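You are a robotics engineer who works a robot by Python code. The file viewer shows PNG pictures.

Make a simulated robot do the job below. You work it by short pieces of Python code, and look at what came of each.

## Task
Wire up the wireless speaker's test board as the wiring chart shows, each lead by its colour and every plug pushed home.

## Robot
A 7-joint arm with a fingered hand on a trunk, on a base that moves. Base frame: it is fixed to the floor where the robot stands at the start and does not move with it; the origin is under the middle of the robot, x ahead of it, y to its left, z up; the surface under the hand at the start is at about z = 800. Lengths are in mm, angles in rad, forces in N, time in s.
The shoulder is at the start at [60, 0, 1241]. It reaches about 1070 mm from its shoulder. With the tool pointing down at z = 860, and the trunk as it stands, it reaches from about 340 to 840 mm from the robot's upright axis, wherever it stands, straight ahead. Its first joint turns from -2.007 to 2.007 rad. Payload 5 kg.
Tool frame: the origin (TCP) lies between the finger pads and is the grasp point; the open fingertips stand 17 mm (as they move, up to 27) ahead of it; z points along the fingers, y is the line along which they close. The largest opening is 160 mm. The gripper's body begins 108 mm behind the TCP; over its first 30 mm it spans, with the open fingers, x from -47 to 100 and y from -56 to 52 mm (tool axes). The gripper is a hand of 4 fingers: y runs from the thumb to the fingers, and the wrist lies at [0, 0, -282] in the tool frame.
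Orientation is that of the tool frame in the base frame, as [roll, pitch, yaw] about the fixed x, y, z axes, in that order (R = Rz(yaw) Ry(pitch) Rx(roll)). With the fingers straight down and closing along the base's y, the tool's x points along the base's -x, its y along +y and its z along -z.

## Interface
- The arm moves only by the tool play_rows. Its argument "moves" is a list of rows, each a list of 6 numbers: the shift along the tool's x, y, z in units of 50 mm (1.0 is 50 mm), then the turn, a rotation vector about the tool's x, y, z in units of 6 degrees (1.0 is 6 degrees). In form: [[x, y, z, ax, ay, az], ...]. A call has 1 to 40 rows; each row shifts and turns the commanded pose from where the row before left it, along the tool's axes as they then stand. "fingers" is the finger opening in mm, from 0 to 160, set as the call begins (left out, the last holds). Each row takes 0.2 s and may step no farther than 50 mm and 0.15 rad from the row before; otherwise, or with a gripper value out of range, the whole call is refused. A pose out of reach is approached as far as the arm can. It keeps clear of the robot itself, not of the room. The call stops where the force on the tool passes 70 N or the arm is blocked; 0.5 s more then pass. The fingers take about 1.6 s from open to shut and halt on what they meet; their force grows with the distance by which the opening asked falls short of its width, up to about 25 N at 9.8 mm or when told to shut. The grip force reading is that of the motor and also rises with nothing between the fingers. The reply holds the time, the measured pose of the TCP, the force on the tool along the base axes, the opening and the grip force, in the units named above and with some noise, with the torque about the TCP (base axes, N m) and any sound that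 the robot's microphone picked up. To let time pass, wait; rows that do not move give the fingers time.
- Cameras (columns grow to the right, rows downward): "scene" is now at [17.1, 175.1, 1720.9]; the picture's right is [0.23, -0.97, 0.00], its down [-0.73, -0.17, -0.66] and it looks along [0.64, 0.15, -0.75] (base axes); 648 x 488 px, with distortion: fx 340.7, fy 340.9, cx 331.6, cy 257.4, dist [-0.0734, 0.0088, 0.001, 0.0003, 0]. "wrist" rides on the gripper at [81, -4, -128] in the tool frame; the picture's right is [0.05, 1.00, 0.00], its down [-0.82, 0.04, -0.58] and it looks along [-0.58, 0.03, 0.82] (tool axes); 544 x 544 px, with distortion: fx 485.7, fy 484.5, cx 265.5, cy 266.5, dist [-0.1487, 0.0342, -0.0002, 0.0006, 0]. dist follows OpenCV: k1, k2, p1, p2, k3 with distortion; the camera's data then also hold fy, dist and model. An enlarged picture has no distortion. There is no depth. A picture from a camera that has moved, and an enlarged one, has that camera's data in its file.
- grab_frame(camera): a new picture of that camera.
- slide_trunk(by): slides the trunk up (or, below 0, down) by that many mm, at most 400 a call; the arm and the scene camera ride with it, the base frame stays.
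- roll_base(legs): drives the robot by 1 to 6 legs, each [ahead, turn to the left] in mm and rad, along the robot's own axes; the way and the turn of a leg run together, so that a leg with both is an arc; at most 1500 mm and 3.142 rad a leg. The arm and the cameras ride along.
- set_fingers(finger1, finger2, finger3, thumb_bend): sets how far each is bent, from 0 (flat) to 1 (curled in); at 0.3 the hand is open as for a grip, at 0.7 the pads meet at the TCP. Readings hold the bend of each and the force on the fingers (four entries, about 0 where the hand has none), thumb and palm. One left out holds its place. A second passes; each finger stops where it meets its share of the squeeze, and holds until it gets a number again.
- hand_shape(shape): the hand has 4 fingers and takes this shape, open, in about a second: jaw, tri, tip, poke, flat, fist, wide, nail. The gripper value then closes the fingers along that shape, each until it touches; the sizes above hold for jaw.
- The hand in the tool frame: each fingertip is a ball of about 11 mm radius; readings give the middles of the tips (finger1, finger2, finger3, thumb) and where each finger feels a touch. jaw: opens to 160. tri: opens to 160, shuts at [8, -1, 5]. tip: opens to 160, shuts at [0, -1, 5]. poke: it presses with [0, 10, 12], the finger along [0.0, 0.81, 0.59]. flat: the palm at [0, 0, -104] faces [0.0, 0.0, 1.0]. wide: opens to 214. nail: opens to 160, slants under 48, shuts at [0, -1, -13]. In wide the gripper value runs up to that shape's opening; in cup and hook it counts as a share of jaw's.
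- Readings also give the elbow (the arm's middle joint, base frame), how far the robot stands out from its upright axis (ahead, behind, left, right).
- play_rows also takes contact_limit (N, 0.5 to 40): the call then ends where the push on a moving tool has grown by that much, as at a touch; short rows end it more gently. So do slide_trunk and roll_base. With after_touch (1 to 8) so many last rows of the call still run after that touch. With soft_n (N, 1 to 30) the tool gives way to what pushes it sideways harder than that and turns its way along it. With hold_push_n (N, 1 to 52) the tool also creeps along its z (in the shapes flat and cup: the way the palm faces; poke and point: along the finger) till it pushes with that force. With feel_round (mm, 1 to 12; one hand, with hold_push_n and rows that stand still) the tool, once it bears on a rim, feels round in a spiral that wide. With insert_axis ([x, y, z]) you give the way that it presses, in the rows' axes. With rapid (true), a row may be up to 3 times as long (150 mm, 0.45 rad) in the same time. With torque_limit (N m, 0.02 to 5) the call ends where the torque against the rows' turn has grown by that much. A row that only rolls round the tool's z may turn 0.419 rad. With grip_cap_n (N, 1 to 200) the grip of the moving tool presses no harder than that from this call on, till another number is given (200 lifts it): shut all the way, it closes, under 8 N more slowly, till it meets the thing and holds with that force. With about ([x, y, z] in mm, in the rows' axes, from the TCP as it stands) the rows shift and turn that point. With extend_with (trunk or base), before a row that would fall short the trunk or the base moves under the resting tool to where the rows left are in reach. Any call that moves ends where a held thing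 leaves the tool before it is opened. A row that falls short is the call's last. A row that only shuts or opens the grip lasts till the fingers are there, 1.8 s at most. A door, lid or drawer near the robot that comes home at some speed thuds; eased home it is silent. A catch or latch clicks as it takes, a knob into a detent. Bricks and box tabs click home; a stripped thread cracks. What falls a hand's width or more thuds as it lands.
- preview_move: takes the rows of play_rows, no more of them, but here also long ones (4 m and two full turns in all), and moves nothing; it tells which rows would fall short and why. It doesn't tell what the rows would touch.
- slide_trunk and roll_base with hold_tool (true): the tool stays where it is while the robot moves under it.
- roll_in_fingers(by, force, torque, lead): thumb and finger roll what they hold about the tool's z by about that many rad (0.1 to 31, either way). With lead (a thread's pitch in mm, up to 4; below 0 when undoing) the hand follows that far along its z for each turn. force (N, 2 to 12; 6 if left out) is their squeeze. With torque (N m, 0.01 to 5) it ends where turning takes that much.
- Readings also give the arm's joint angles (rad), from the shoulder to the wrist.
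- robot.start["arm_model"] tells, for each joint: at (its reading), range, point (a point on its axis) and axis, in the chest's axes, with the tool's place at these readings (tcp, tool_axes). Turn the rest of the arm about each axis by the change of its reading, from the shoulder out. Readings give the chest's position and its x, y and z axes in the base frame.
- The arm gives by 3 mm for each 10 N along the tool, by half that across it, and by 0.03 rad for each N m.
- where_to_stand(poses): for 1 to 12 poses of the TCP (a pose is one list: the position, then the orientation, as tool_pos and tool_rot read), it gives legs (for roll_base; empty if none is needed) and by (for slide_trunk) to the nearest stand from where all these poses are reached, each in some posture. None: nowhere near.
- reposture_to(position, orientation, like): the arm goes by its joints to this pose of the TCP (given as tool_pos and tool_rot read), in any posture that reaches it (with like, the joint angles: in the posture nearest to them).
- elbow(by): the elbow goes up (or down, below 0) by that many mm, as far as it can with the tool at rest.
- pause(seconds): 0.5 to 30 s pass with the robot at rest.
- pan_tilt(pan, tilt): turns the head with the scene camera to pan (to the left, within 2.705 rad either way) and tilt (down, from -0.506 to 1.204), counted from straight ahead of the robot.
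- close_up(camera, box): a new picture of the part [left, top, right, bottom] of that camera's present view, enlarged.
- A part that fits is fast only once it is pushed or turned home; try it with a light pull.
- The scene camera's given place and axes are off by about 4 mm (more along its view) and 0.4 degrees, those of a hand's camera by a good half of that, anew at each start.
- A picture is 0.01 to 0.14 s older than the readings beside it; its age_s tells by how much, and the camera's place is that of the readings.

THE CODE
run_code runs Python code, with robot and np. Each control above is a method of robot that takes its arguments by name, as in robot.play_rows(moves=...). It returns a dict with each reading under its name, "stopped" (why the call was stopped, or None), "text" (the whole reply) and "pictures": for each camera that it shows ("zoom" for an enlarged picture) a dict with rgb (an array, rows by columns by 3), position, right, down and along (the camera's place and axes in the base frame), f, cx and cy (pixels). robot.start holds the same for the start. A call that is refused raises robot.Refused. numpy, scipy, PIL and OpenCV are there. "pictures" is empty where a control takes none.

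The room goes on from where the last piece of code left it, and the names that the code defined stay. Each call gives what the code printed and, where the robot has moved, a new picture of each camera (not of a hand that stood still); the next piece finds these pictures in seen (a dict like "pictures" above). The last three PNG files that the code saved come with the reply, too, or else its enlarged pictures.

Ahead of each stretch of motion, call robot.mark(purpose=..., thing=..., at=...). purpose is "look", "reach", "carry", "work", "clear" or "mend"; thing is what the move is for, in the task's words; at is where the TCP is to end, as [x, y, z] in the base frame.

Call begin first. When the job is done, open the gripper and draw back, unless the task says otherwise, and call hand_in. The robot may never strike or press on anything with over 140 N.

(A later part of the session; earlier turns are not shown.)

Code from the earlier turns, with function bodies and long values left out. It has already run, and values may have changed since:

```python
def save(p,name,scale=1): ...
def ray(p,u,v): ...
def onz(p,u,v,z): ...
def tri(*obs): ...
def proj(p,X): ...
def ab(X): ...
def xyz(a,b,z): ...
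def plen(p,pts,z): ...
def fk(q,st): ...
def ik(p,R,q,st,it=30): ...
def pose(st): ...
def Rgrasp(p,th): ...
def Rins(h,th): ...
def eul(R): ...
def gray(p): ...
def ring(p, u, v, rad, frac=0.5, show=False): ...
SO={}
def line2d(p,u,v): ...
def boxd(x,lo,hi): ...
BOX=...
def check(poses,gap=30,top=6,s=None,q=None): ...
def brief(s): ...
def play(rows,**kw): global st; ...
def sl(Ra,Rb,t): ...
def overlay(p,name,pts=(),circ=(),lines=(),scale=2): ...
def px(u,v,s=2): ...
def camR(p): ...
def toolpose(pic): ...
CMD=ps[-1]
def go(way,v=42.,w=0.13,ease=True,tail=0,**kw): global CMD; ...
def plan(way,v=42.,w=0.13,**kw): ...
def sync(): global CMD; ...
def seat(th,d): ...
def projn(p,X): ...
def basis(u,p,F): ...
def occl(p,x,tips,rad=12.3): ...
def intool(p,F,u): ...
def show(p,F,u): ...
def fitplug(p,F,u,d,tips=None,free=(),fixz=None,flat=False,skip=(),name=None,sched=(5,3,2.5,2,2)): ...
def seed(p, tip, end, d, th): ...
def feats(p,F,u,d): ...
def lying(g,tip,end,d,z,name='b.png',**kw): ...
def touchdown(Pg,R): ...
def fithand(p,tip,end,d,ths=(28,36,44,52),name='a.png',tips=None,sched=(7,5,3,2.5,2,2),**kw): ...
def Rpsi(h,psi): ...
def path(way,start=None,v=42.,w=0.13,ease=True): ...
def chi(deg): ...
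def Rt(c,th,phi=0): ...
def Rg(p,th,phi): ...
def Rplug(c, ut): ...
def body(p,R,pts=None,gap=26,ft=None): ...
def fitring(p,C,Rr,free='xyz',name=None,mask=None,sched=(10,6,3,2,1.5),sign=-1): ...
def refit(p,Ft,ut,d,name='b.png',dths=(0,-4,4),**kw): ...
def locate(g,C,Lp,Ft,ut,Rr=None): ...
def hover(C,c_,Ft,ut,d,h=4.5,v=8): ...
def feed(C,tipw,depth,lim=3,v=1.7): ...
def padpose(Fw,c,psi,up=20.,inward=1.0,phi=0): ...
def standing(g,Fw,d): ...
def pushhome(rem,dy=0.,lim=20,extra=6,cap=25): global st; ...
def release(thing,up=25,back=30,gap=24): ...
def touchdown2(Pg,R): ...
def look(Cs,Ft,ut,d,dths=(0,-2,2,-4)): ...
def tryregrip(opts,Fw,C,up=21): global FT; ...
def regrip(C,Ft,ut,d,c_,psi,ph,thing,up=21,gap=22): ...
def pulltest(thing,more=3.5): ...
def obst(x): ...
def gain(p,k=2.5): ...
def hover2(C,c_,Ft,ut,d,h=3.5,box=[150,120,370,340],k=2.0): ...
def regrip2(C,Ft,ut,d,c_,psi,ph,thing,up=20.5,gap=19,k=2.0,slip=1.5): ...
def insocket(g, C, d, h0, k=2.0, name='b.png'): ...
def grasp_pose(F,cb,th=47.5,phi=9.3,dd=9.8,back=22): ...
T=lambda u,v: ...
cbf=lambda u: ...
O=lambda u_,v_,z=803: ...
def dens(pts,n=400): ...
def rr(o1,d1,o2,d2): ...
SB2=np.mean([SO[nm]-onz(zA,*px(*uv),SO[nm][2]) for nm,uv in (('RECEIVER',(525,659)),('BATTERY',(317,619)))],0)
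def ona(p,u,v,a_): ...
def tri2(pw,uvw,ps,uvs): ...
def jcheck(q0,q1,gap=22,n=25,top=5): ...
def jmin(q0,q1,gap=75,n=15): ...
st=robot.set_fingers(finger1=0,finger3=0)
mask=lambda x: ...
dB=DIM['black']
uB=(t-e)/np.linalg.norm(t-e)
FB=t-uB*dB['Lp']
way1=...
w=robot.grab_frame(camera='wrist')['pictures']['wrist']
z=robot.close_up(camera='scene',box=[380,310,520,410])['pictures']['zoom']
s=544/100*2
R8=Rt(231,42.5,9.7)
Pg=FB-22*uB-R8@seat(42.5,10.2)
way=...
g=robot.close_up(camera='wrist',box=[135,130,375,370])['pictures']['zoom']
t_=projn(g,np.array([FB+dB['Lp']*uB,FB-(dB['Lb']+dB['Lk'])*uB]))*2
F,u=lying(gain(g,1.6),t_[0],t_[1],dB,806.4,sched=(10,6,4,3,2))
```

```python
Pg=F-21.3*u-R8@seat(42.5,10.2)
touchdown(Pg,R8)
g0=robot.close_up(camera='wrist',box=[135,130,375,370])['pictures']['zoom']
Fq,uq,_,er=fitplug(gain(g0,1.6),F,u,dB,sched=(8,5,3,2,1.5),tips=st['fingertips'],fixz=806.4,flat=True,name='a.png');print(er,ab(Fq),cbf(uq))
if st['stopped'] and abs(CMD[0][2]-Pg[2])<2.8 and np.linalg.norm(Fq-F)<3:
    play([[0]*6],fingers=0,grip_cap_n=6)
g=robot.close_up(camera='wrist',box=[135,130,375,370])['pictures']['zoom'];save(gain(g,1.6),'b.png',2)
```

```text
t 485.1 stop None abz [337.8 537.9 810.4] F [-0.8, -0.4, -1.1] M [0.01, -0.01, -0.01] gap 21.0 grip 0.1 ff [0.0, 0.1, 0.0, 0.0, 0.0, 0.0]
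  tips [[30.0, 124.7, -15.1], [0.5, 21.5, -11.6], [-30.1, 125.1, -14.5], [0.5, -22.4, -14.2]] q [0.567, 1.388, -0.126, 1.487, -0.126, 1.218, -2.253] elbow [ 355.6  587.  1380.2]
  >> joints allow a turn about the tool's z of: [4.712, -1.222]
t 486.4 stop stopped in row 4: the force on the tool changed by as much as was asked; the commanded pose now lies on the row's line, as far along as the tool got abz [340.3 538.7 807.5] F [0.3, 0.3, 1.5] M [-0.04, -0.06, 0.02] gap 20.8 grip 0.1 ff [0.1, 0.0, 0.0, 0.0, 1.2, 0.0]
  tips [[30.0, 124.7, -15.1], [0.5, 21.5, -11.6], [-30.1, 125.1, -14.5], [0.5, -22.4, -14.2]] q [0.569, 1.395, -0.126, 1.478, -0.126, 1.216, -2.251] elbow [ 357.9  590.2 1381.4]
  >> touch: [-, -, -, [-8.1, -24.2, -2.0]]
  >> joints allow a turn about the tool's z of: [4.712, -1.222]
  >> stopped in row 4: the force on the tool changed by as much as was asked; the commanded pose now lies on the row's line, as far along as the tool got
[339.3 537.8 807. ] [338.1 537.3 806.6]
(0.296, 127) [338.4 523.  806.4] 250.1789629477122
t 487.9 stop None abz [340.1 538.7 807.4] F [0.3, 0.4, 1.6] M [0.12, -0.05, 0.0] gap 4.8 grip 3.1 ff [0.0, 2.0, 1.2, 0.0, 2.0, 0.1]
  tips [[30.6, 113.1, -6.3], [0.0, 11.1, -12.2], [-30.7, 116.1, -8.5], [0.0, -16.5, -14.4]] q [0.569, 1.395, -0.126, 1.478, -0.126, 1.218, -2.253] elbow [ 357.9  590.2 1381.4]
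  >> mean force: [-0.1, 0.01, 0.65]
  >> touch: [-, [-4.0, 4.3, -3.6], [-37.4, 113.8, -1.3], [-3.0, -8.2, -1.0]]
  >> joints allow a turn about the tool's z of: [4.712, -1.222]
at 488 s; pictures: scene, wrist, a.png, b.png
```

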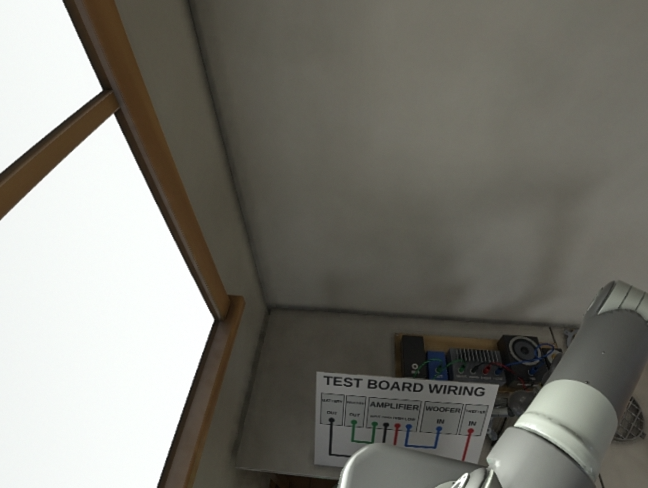

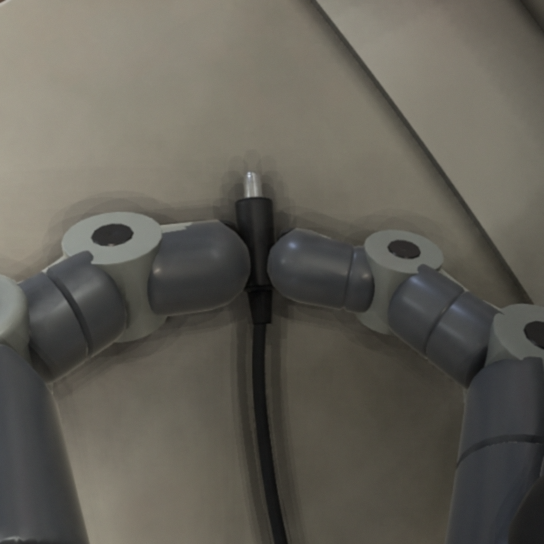

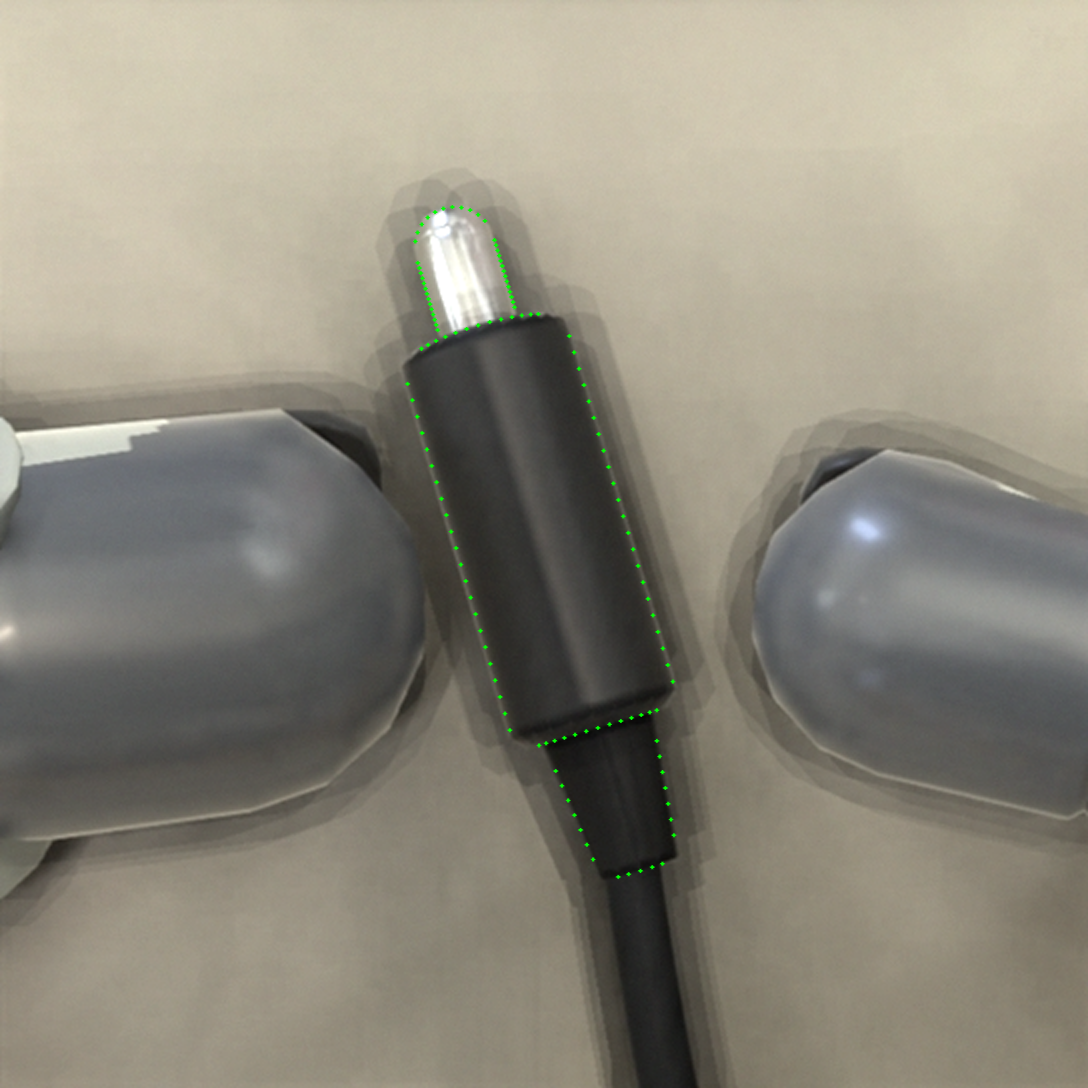

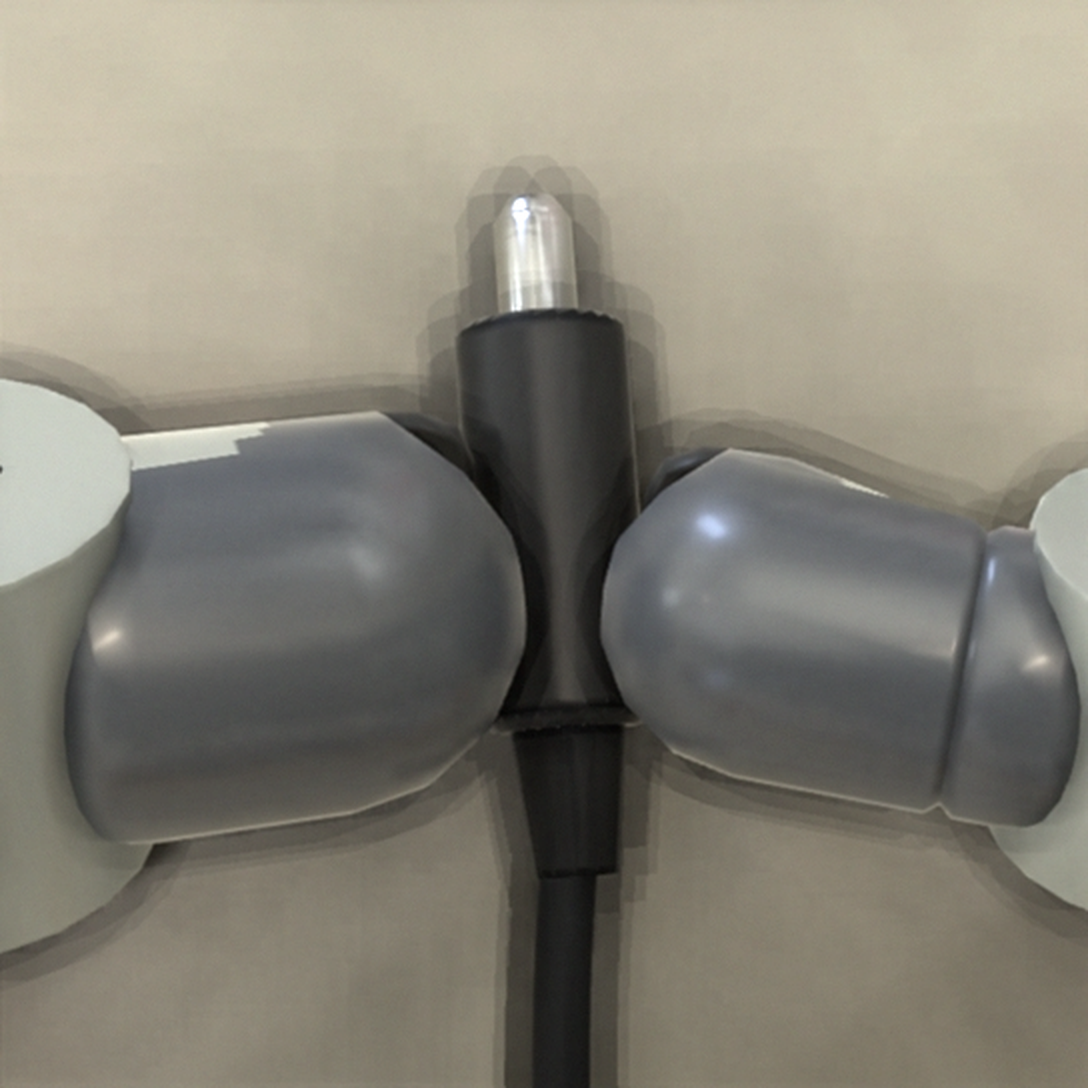

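```python
play([[0]*6],fingers=11)
play([[0]*6],fingers=0,grip_cap_n=7)
g=robot.close_up(camera='wrist',box=[135,130,375,370])['pictures']['zoom'];save(gain(g,1.6),'b.png',2)
```

```text
t 488.9 stop None abz [340.3 538.4 807.5] F [1.6, -0.5, 1.6] M [0.21, -0.08, -0.07] gap 9.1 grip 0.0 ff [0.0, 0.0, 1.7, 0.0, 0.0, 0.1]
  tips [[30.6, 113.1, -6.3], [0.6, 14.3, -11.6], [-30.3, 115.1, -6.7], [0.3, -19.2, -14.0]] q [0.572, 1.395, -0.124, 1.478, -0.126, 1.216, -2.255] elbow [ 354.5  583.  1377.9]
  >> mean force: [0.22, -0.21, 1.75]
  >> touch: [-, -, [-36.0, 114.2, 0.1], -]
  >> joints allow a turn about the tool's z of: [4.712, -1.222]
t 490.1 stop None abz [339.9 538.9 807.6] F [0.5, 1.5, 2.1] M [0.25, -0.1, -0.05] gap 3.4 grip 7.0 ff [0.1, 5.8, 2.3, 0.1, 5.8, 0.0]
  tips [[30.6, 113.1, -6.3], [-0.3, 10.1, -12.5], [-30.3, 115.1, -6.7], [-0.1, -16.1, -13.5]] q [0.571, 1.395, -0.124, 1.478, -0.126, 1.218, -2.255] elbow [ 354.5  583.  1377.9]
  >> mean force: [0.52, 0.0, 0.94]
  >> touch: [-, [-3.1, 3.5, -3.6], [-35.7, 113.3, 0.1], [-3.5, -7.7, -2.6]]
  >> joints allow a turn about the tool's z of: [4.712, -1.222]
at 490 s; pictures: scene, wrist, b.png
```

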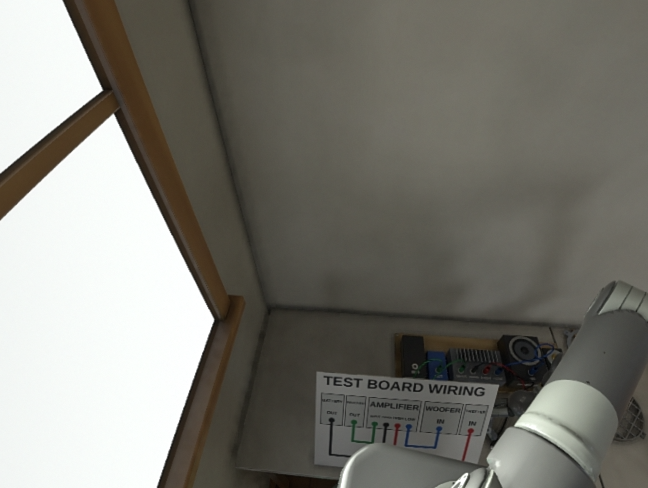

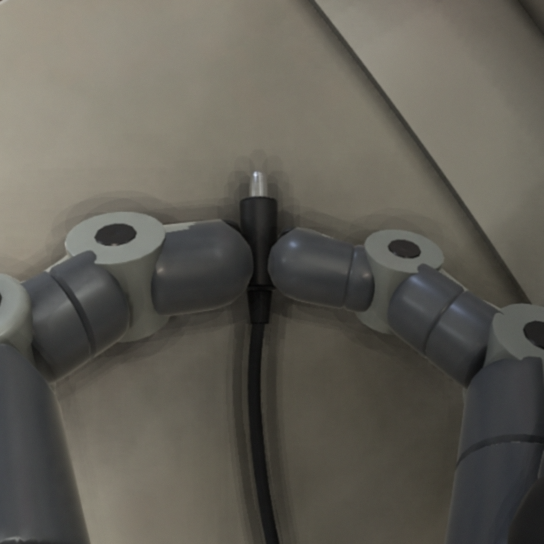

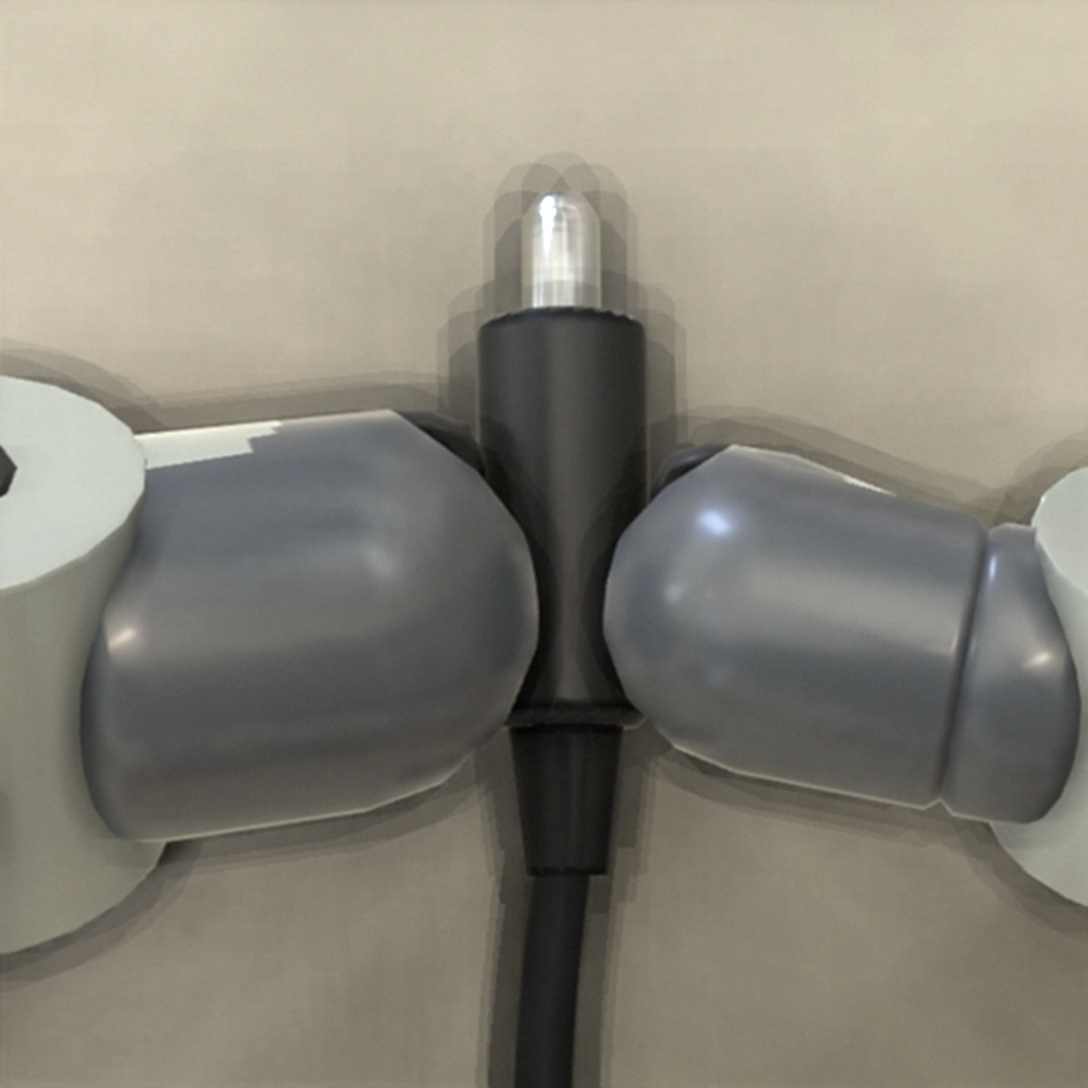

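```python
sync();P0=CMD[0].copy();FT=(105,0)
way=[(P0+xyz(1,0,14),R8),(P0+xyz(22,2,60),Rt(229,35,8))]
plan(way,gap=4,top=6)
robot.mark(purpose='carry',thing='black lead, second plug to BATTERY OUT',at=(SO['BATTERY']+[0,0,22]).tolist())
go(way,v=14,w=0.1,fingers=0,grip_cap_n=16)
g=robot.close_up(camera='wrist',box=[135,130,375,370])['pictures']['zoom'];save(gain(g,1.6),'b.png',2)
Ft,ut=fithand(gain(g,1.6),(562,190),(566,872),dB,ths=(36,40,44,48),sched=(5,3,2.5,2,2))
```

```text
3 rows; ikerr 0.0 q [0.59, 1.19, -0.14, 1.67, -0.06, 1.09, -2.22] elbow [ 352.3  570.2 1459.1]
   [((-20.0, 0), ('hand', 'redG2')), ((-17.9, 0), ('fore', 'blueW')), ((-14.8, 0), ('box', 'redG2')), ((6.9, 0), ('palm', 'redG2')), ((10.1, 0), ('f3', 'plate')), ((11.9, 0), ('f3', 'table'))]
t 491.9 stop None abz [359.8 541.8 867.9] F [-0.2, 1.1, 0.1] M [-0.01, -0.03, 0.0] gap 2.7 grip 16.0 ff [0.0, 12.6, 0.0, 0.0, 12.5, 0.1]
  tips [[30.3, 94.9, 5.0], [-0.3, 10.1, -12.5], [-30.6, 95.6, 5.2], [0.4, -16.3, -13.0]] q [0.585, 1.185, -0.14, 1.676, -0.077, 1.087, -2.204] elbow [ 352.3  570.  1459.6]
  >> touch: [-, [-3.4, 4.3, -2.6], -, [-2.3, -7.6, -0.7]]
  >> joints allow a turn about the tool's z of: [5.585, -1.396]
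36 (0.518, 85)  tool F [9.94, -2.83, 9.03] theta 43.4 yaw -1.6 | world [352.9 528.1 865.3] u [-64.  -75.5 -14.2]
40 (0.541, 87)  tool F [9.79, -2.83, 9.11] theta 44.6 yaw -1.6 | world [352.9 528.2 865.1] u [-64.  -75.1 -16.2]
44 (0.54, 87)  tool F [9.78, -2.83, 9.12] theta 44.5 yaw -1.6 | world [352.9 528.2 865.1] u [-64.  -75.1 -16.1]
48 (0.642, 86)  tool F [9.01, -2.83, 10.68] theta 44.8 yaw -1.6 | world [352.6 528.1 863.4] u [-64.  -75.  -16.6]
at 492 s; pictures: scene, wrist, b.png, a.png
```

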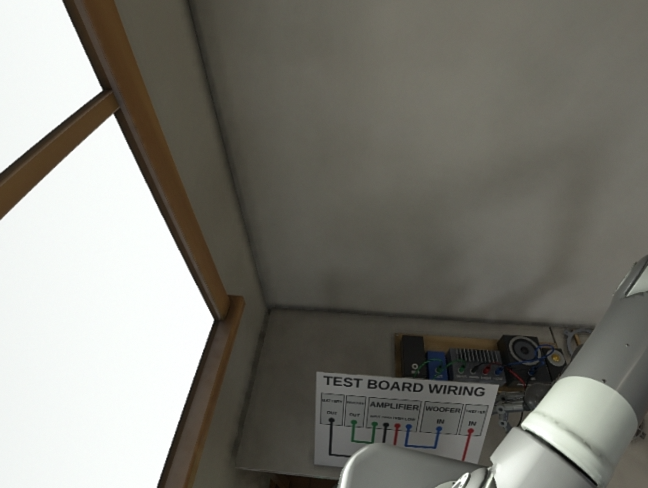

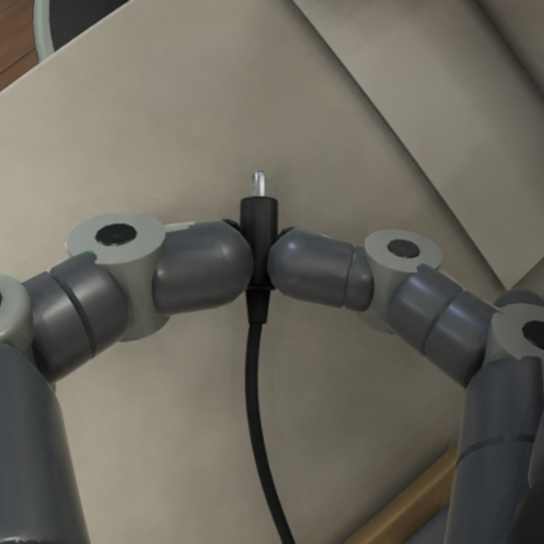

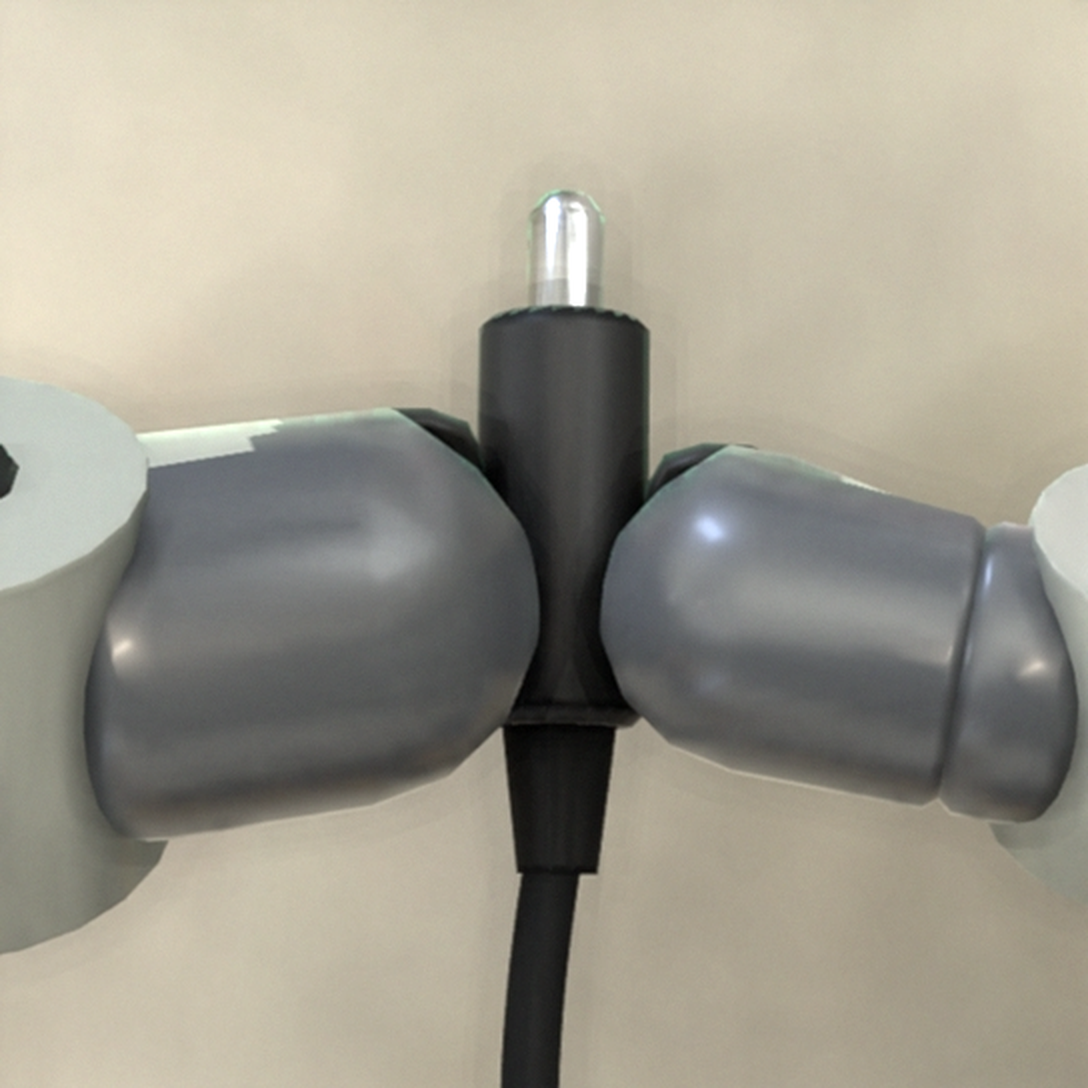

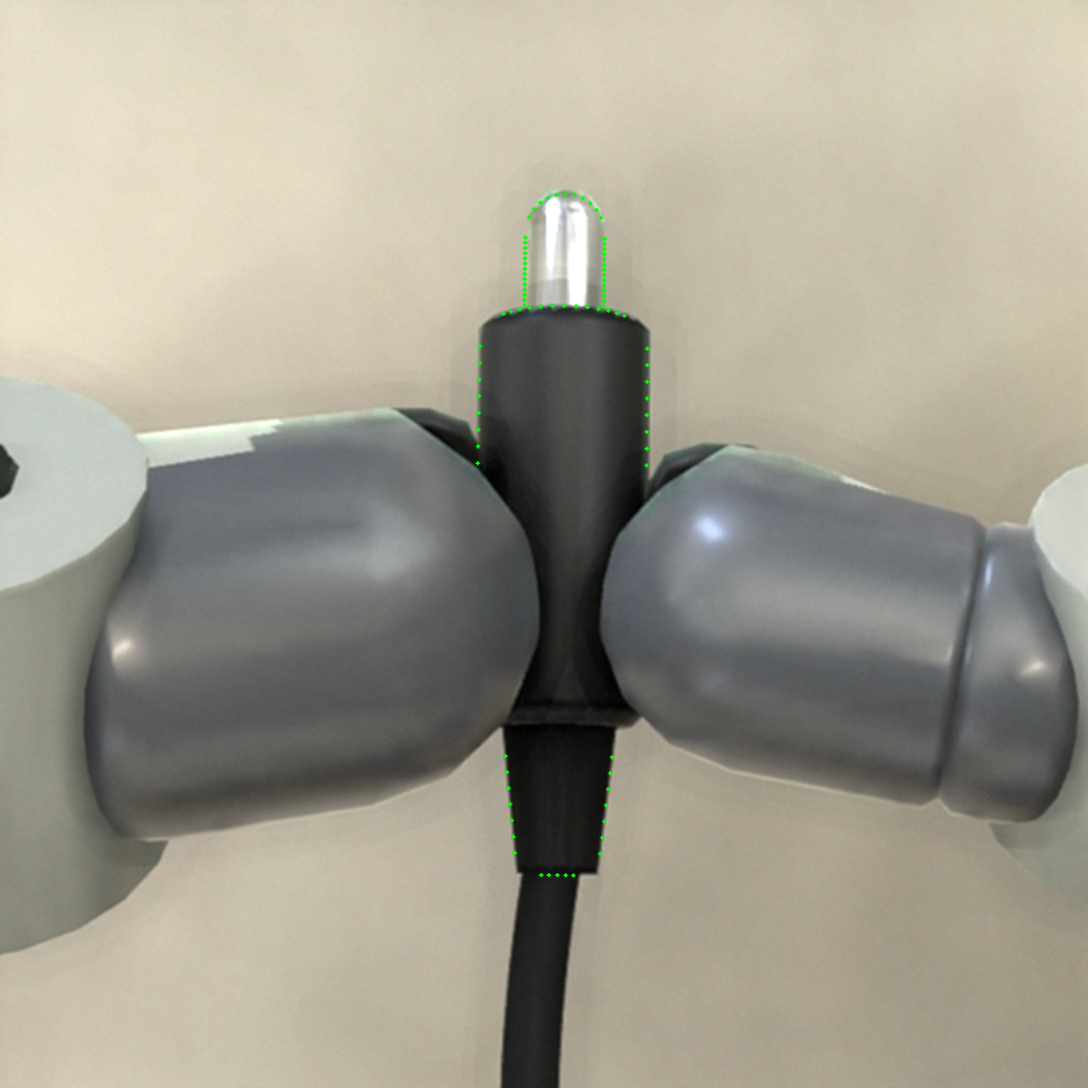

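```python
FT=(95,5);BOX['greenR']=((110,640,850),(265,735,945))
RT=Rplug(164,ut);Ph=SO['BATTERY']-RT@Ft+[0,0,dB['Lp']+18];print(ab(Ph),'cam',ab(Ph+RT@[81,-4,-128]))
way=[(xyz(382,572,980),Rt(222,20,4)),(xyz(330,665,1055),Rt(203,8,1)),(xyz(215,745,1050),Rt(178,-14,0)),(xyz(108,748,975),sl(Rt(178,-14,0),RT,0.8))]
q=plan(way,gap=4,top=8)
check([(Ph,RT),(Ph-[0,0,18+dB['Lp']+1],RT)],q=q,gap=4,top=10)
rows,ps=path(way+[(Ph,RT)],start=CMD);print(robot.preview_move(moves=rows)['text'][:200])
```

```text
[119.5 721.5 901.4] cam [-24.7 757.9 930.3]
16 rows; ikerr 0.0001 q [-1.14, 1.23, -0.84, 1.81, 0.09, 0.94, 0.12] elbow [-197.7  523.4 1454.7]
   [((25.0, 3), ('f3', 'blueW')), ((27.0, 0), ('fore', 'blueW')), ((31.9, 15), ('th', 'greenR')), ((33.4, 0), ('f3', 'greenR')), ((35.2, 15), ('thm', 'greenR')), ((35.4, 1), ('f1', 'greenR')), ((36.7, 15), ('f2', 'greenR')), ((39.1, 2), ('f1', 'chart'))]
2 rows; ikerr 0.0 q [-1.13, 1.5, -0.77, 1.66, 0.14, 0.95, 0.28] elbow [-210.4  530.2 1349. ]
   [((-19.9, 1), ('f1', 'bat')), ((-11.1, 0), ('f2', 'greenR')), ((-6.7, 1), ('th', 'greenR')), ((0.4, 0), ('thm', 'greenR')), ((9.9, 1), ('f2', 'bat')), ((10.5, 1), ('th', 'bat')), ((10.8, 1), ('f2m', 'greenR')), ((12.1, 1), ('thm', 'bat')), ((18.4, 1), ('f2m', 'bat')), ((23.2, 1), ('f1', 'board'))]
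every row is in reach
fingertips at the last pose, as now bent (base frame): [[751.0, 349.0, 876.0], [673.0, 316.0, 907.0], [762.0, 310.0, 920.0], [647.0, 308.0, 907.0]]
at 492 s; pictures: scene, wrist
```

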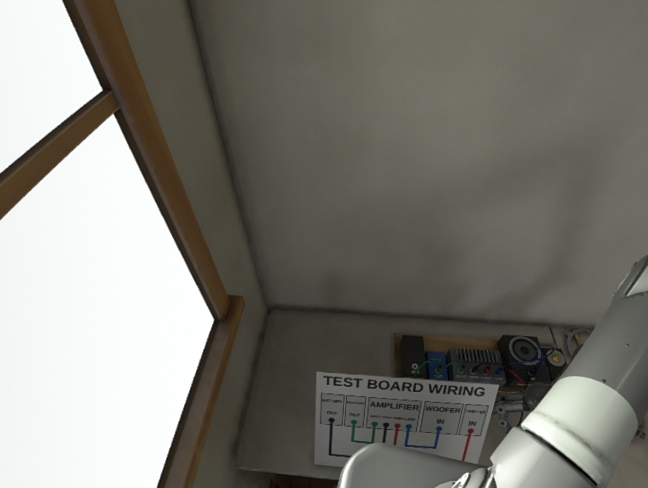

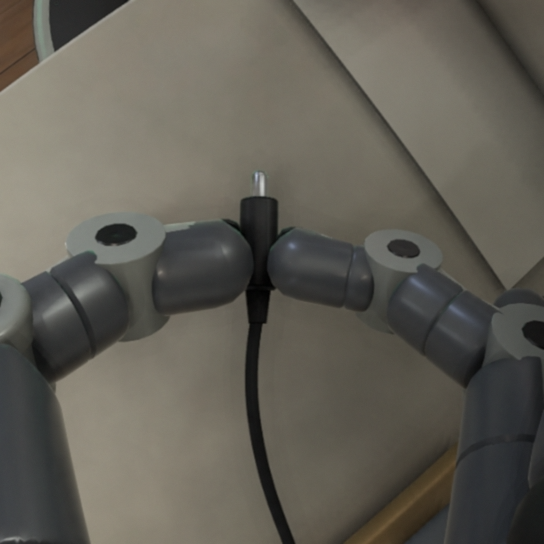

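```python
FT=None;gR_=BOX.pop('greenR')
for c_ in (152,158,164,170,176):
    R_=Rplug(c_,ut);P_=SO['BATTERY']-R_@Ft+[0,0,-1];print(c_);check([(P_,R_)],q=q,gap=4,top=5)
go(way,v=32,w=0.11)
g=robot.close_up(camera='wrist',box=[135,130,375,370])['pictures']['zoom']
Ft,ut=refit(gain(g,2),Ft,ut,dB,dths=(0,-4,4))
z=robot.close_up(camera='scene',box=[380,300,520,410])['pictures']['zoom'];save(gain(z,1.6),'a.png',1.5)
```

```text
152
1 rows; ikerr 0.0 q [-1.04, 1.52, -0.78, 1.55, 0.12, 1.16, 0.29] elbow [-187.4  557.7 1341.5]
   [((7.0, 0), ('f1', 'bat')), ((9.9, 0), ('f2', 'bat')), ((10.5, 0), ('th', 'bat')), ((10.7, 0), ('thm', 'bat')), ((18.4, 0), ('f2m', 'bat'))]
158
1 rows; ikerr 0.0 q [-1.09, 1.51, -0.78, 1.61, 0.13, 1.06, 0.28] elbow [-199.3  544.1 1345.4]
   [((7.9, 0), ('f1', 'bat')), ((9.9, 0), ('f2', 'bat')), ((10.5, 0), ('th', 'bat')), ((11.3, 0), ('thm', 'bat')), ((18.4, 0), ('f2m', 'bat'))]
164
1 rows; ikerr 0.0 q [-1.13, 1.5, -0.77, 1.66, 0.14, 0.95, 0.27] elbow [-210.5  530.2 1349. ]
   [((7.8, 0), ('f1', 'bat')), ((9.9, 0), ('f2', 'bat')), ((10.5, 0), ('th', 'bat')), ((12.1, 0), ('thm', 'bat')), ((18.4, 0), ('f2m', 'bat'))]
170
1 rows; ikerr 0.0 q [-1.18, 1.49, -0.76, 1.72, 0.15, 0.84, 0.27] elbow [-220.7  516.  1352. ]
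   [((6.7, 0), ('f1', 'bat')), ((9.9, 0), ('f2', 'bat')), ((10.5, 0), ('th', 'bat')), ((12.9, 0), ('thm', 'bat')), ((18.4, 0), ('f2m', 'bat'))]
176
1 rows; ikerr 0.0 q [-1.22, 1.49, -0.76, 1.78, 0.16, 0.73, 0.26] elbow [-229.9  501.9 1354.4]
   [((4.9, 0), ('f1', 'bat')), ((9.9, 0), ('f2', 'bat')), ((10.5, 0), ('th', 'bat')), ((13.7, 0), ('thm', 'bat')), ((18.4, 0), ('f2m', 'bat'))]
t 496.3 stop None abz [106.  747.2 972. ] F [-1.0, 0.0, -0.2] M [-0.02, 0.0, 0.0] gap 2.3 grip 16.1 ff [0.0, 12.6, 0.0, 0.0, 12.6, 0.0]
  tips [[30.3, 94.9, 5.0], [-0.3, 10.1, -12.5], [-30.6, 95.6, 5.2], [0.4, -16.3, -13.0]] q [-1.148, 1.255, -0.852, 1.796, 0.105, 0.955, 0.106] elbow [-203.4  522.2 1447.5]
  >> touch: [-, [-2.5, 3.7, -1.8], -, [-3.3, -7.4, -1.3]]
  >> joints allow a turn about the tool's z of: [2.618, -3.84]
0 (0.382, 96)  tool F [10.7, -2.57, 8.44] theta 38.0 yaw -0.4 | world [102.8 746.  957.3] u [-19.3   4.7 -98. ]
-4 (0.375, 96)  tool F [10.7, -2.57, 8.44] theta 38.0 yaw -0.4 | world [102.8 746.  957.3] u [-19.3   4.7 -98. ]
4 (0.381, 96)  tool F [10.7, -2.57, 8.44] theta 38.0 yaw -0.4 | world [102.8 746.  957.4] u [-19.3   4.7 -98. ]
at 496 s; pictures: scene, wrist, b.png, a.png
```

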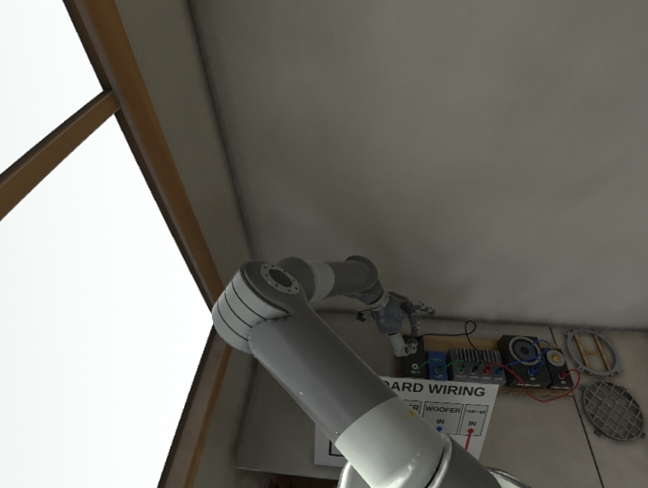

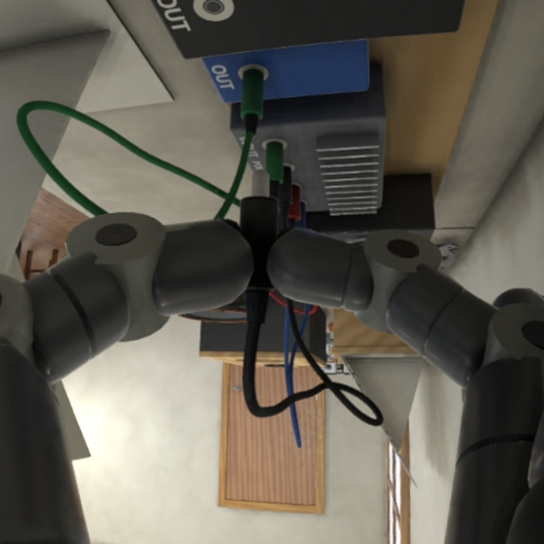

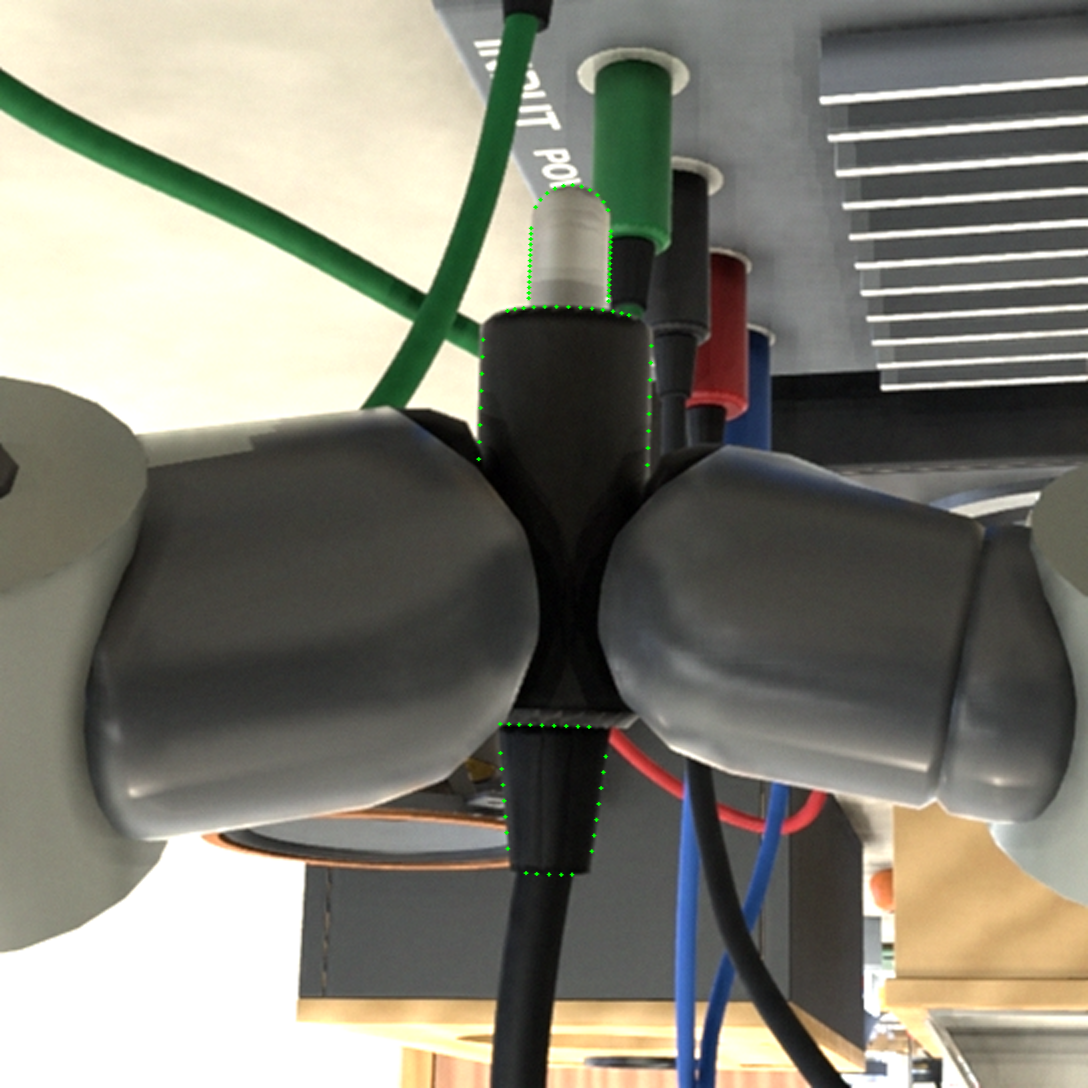

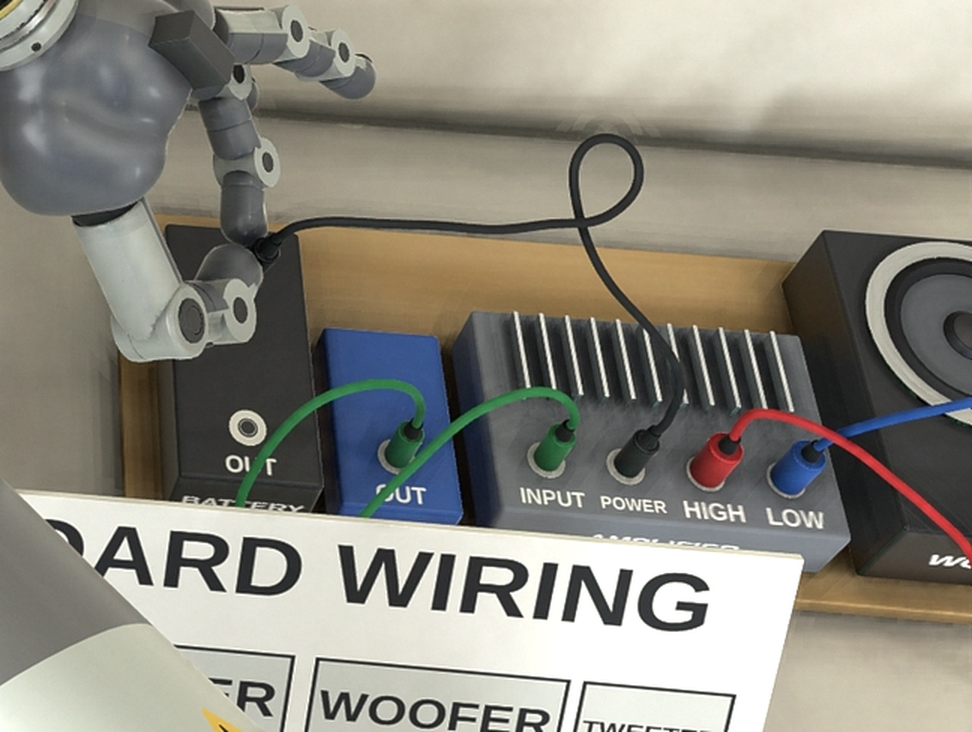

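```python
w=seen['wrist']
cs=dens([(417,425),(419,400),(400,386),(370,384),(330,396),(290,420),(262,455),(241,505)]);rs=[ray(z,*px(*c_,s=1.5)) for c_ in cs]
GP=[]
for uv in ((250,135),(240,175),(222,213),(105,213),(70,190),(40,160),(23,125)):
    o,d_=ray(w,*uv);res=[rr(o,d_,o2+SB2,d2) for o2,d2 in rs];j=np.argmin([r_[1] for r_ in res]);print(uv,ab(res[j][0]),round(res[j][1],1),cs[j].round(0));GP.append(res[j][0])
for c_ in (154,158,162):
    R_=Rplug(c_,ut);P_=SO['BATTERY']-R_@Ft+[0,0,-1];print(c_,ab(P_),'cam',ab(P_+R_@[81,-4,-128]));check([(P_,R_)],gap=4,top=5)
    print({n:ab(c).round(0).tolist() for n,c,_ in body(P_,R_,None,4) if n in('th','thm','thk','thb')})
```

```text
(250, 135) [164.2 726.8 898.6] 0.1 [363. 385.]
(240, 175) [174.2 720.1 914.5] 0.0 [395. 385.]
(222, 213) [175.9 711.4 933.2] 1.8 [410. 390.]
(105, 213) [118.4 682.8 952.9] 0.0 [293. 418.]
(70, 190) [108.7 672.7 946.7] 0.1 [269. 444.]
(40, 160) [102.4 662.  936.5] 0.1 [251. 477.]
(23, 125) [ 98.7 654.1 922.7] 2.1 [241. 505.]
154 [119.6 721.5 872.9] cam [-17.6 783.9 887.9]
1 rows; ikerr 0.0 q [-1.07, 1.59, -0.81, 1.48, 0.06, 1.27, 0.26] elbow [-192.2  550.4 1315.2]
   [((3.9, 0), ('f1', 'bat')), ((8.9, 0), ('f2', 'bat')), ((10.0, 0), ('th', 'bat')), ((10.5, 0), ('thm', 'bat')), ((16.1, 0), ('f2m', 'bat'))]
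{'th': [103.0, 713.0, 881.0], 'thm': [91.0, 693.0, 883.0], 'thk': [58.0, 682.0, 902.0], 'thb': [38.0, 707.0, 925.0]}
158 [119.5 721.5 872.9] cam [-21.8 774.2 887.9]
1 rows; ikerr 0.0 q [-1.1, 1.58, -0.81, 1.52, 0.07, 1.2, 0.26] elbow [-201.4  539.9 1317.5]
   [((4.4, 0), ('f1', 'bat')), ((8.9, 0), ('f2', 'bat')), ((10.0, 0), ('th', 'bat')), ((10.9, 0), ('thm', 'bat')), ((16.1, 0), ('f2m', 'bat'))]
{'th': [104.0, 712.0, 881.0], 'thm': [93.0, 691.0, 883.0], 'thk': [61.0, 678.0, 902.0], 'thb': [39.0, 702.0, 925.0]}
162 [119.3 721.6 872.9] cam [-25.3 764.3 887.9]
1 rows; ikerr 0.0 q [-1.14, 1.58, -0.8, 1.56, 0.07, 1.13, 0.26] elbow [-210.1  529.  1319.6]
   [((4.5, 0), ('f1', 'bat')), ((8.9, 0), ('f2', 'bat')), ((10.0, 0), ('th', 'bat')), ((11.4, 0), ('thm', 'bat')), ((16.1, 0), ('f2m', 'bat'))]
{'th': [104.0, 711.0, 881.0], 'thm': [95.0, 690.0, 883.0], 'thk': [64.0, 674.0, 902.0], 'thb': [41.0, 696.0, 925.0]}
at 496 s; pictures: none, as the robot has not moved
```

```python
st=robot.set_fingers(finger1=0,finger3=0);brief(st);FT=None
RT=Rplug(160,ut);Ph=SO['BATTERY']-RT@Ft+[0,0,dB['Lp']+16]
way=[(Ph+xyz(-16,17,24),sl(CMD[1],RT,0.8)),(Ph,RT)]
plan(way,gap=4,top=4)
go(way,v=20,w=0.09,tail=1)
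g=robot.close_up(camera='wrist',box=[140,90,400,350])['pictures']['zoom']
Ft,ut=refit(gain(g,2),Ft,ut,dB)
C,tipw=locate(g,SO['BATTERY'],dB['Lp'],Ft,ut)
```

```text
t 497.3 stop None abz [105.9 747.1 972.2] F [-0.2, 0.2, 0.7] M [0.01, -0.01, -0.01] gap 122.2 grip 12.8 ff [0.0, 13.1, 0.1, 0.1, 13.1, 0.1]
  tips [[30.4, 118.0, -8.8], [-0.9, 11.3, -10.6], [-30.6, 118.2, -9.5], [0.4, -16.3, -13.0]] q [-1.148, 1.253, -0.852, 1.798, 0.105, 0.953, 0.106] elbow [-203.   521.  1445.3]
  >> mean force: [0.17, 0.14, -0.1]
  >> touch: [-, [-3.5, 3.2, -1.4], -, [-3.1, -6.6, -0.5]]
4 rows; ikerr 0.0001 q [-1.14, 1.53, -0.82, 1.59, 0.05, 1.17, 0.24] elbow [-210.3  530.8 1339.7]
   [((21.7, 3), ('f1', 'bat')), ((35.5, 3), ('f2', 'bat')), ((36.6, 3), ('th', 'bat')), ((37.1, 3), ('f1n', 'bat'))]
t 498.9 stop None abz [118.2 722.2 895.4] F [-0.2, -0.2, -0.1] M [-0.01, -0.01, 0.01] gap 125.4 grip 13.1 ff [0.1, 13.1, 0.0, 0.1, 13.2, 0.0]
  tips [[29.8, 120.7, -12.4], [-0.9, 11.3, -10.6], [-29.9, 121.7, -12.3], [0.4, -16.3, -13.0]] q [-1.133, 1.534, -0.812, 1.578, 0.035, 1.173, 0.251] elbow [-211.2  530.9 1343.1]
  >> touch: [-, [-3.1, 3.7, -2.0], -, [-2.4, -7.7, -1.3]]
  >> joints allow a turn about the tool's z of: [1.222, -4.014]
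0 (0.328, 98)  tool F [10.75, -2.81, 8.55] theta 38.1 yaw -2.3 | world [117.  717.8 883.1] u [ -0.6  -3.8 -99.9]
-4 (0.327, 98)  tool F [10.75, -2.81, 8.55] theta 38.1 yaw -2.3 | world [117.  717.9 883.1] u [ -0.6  -3.8 -99.9]
4 (0.333, 98)  tool F [10.75, -2.81, 8.56] theta 38.0 yaw -2.3 | world [117.  717.8 883.1] u [ -0.7  -3.8 -99.9]
ring [119.9 719.3 861.9] (0.15, 120) tip [116.9 717.5 873.5] diff [  3.    1.8 -11.6] axis [ -0.6  -3.8 -99.9]
at 499 s; pictures: scene, wrist, b.png
```

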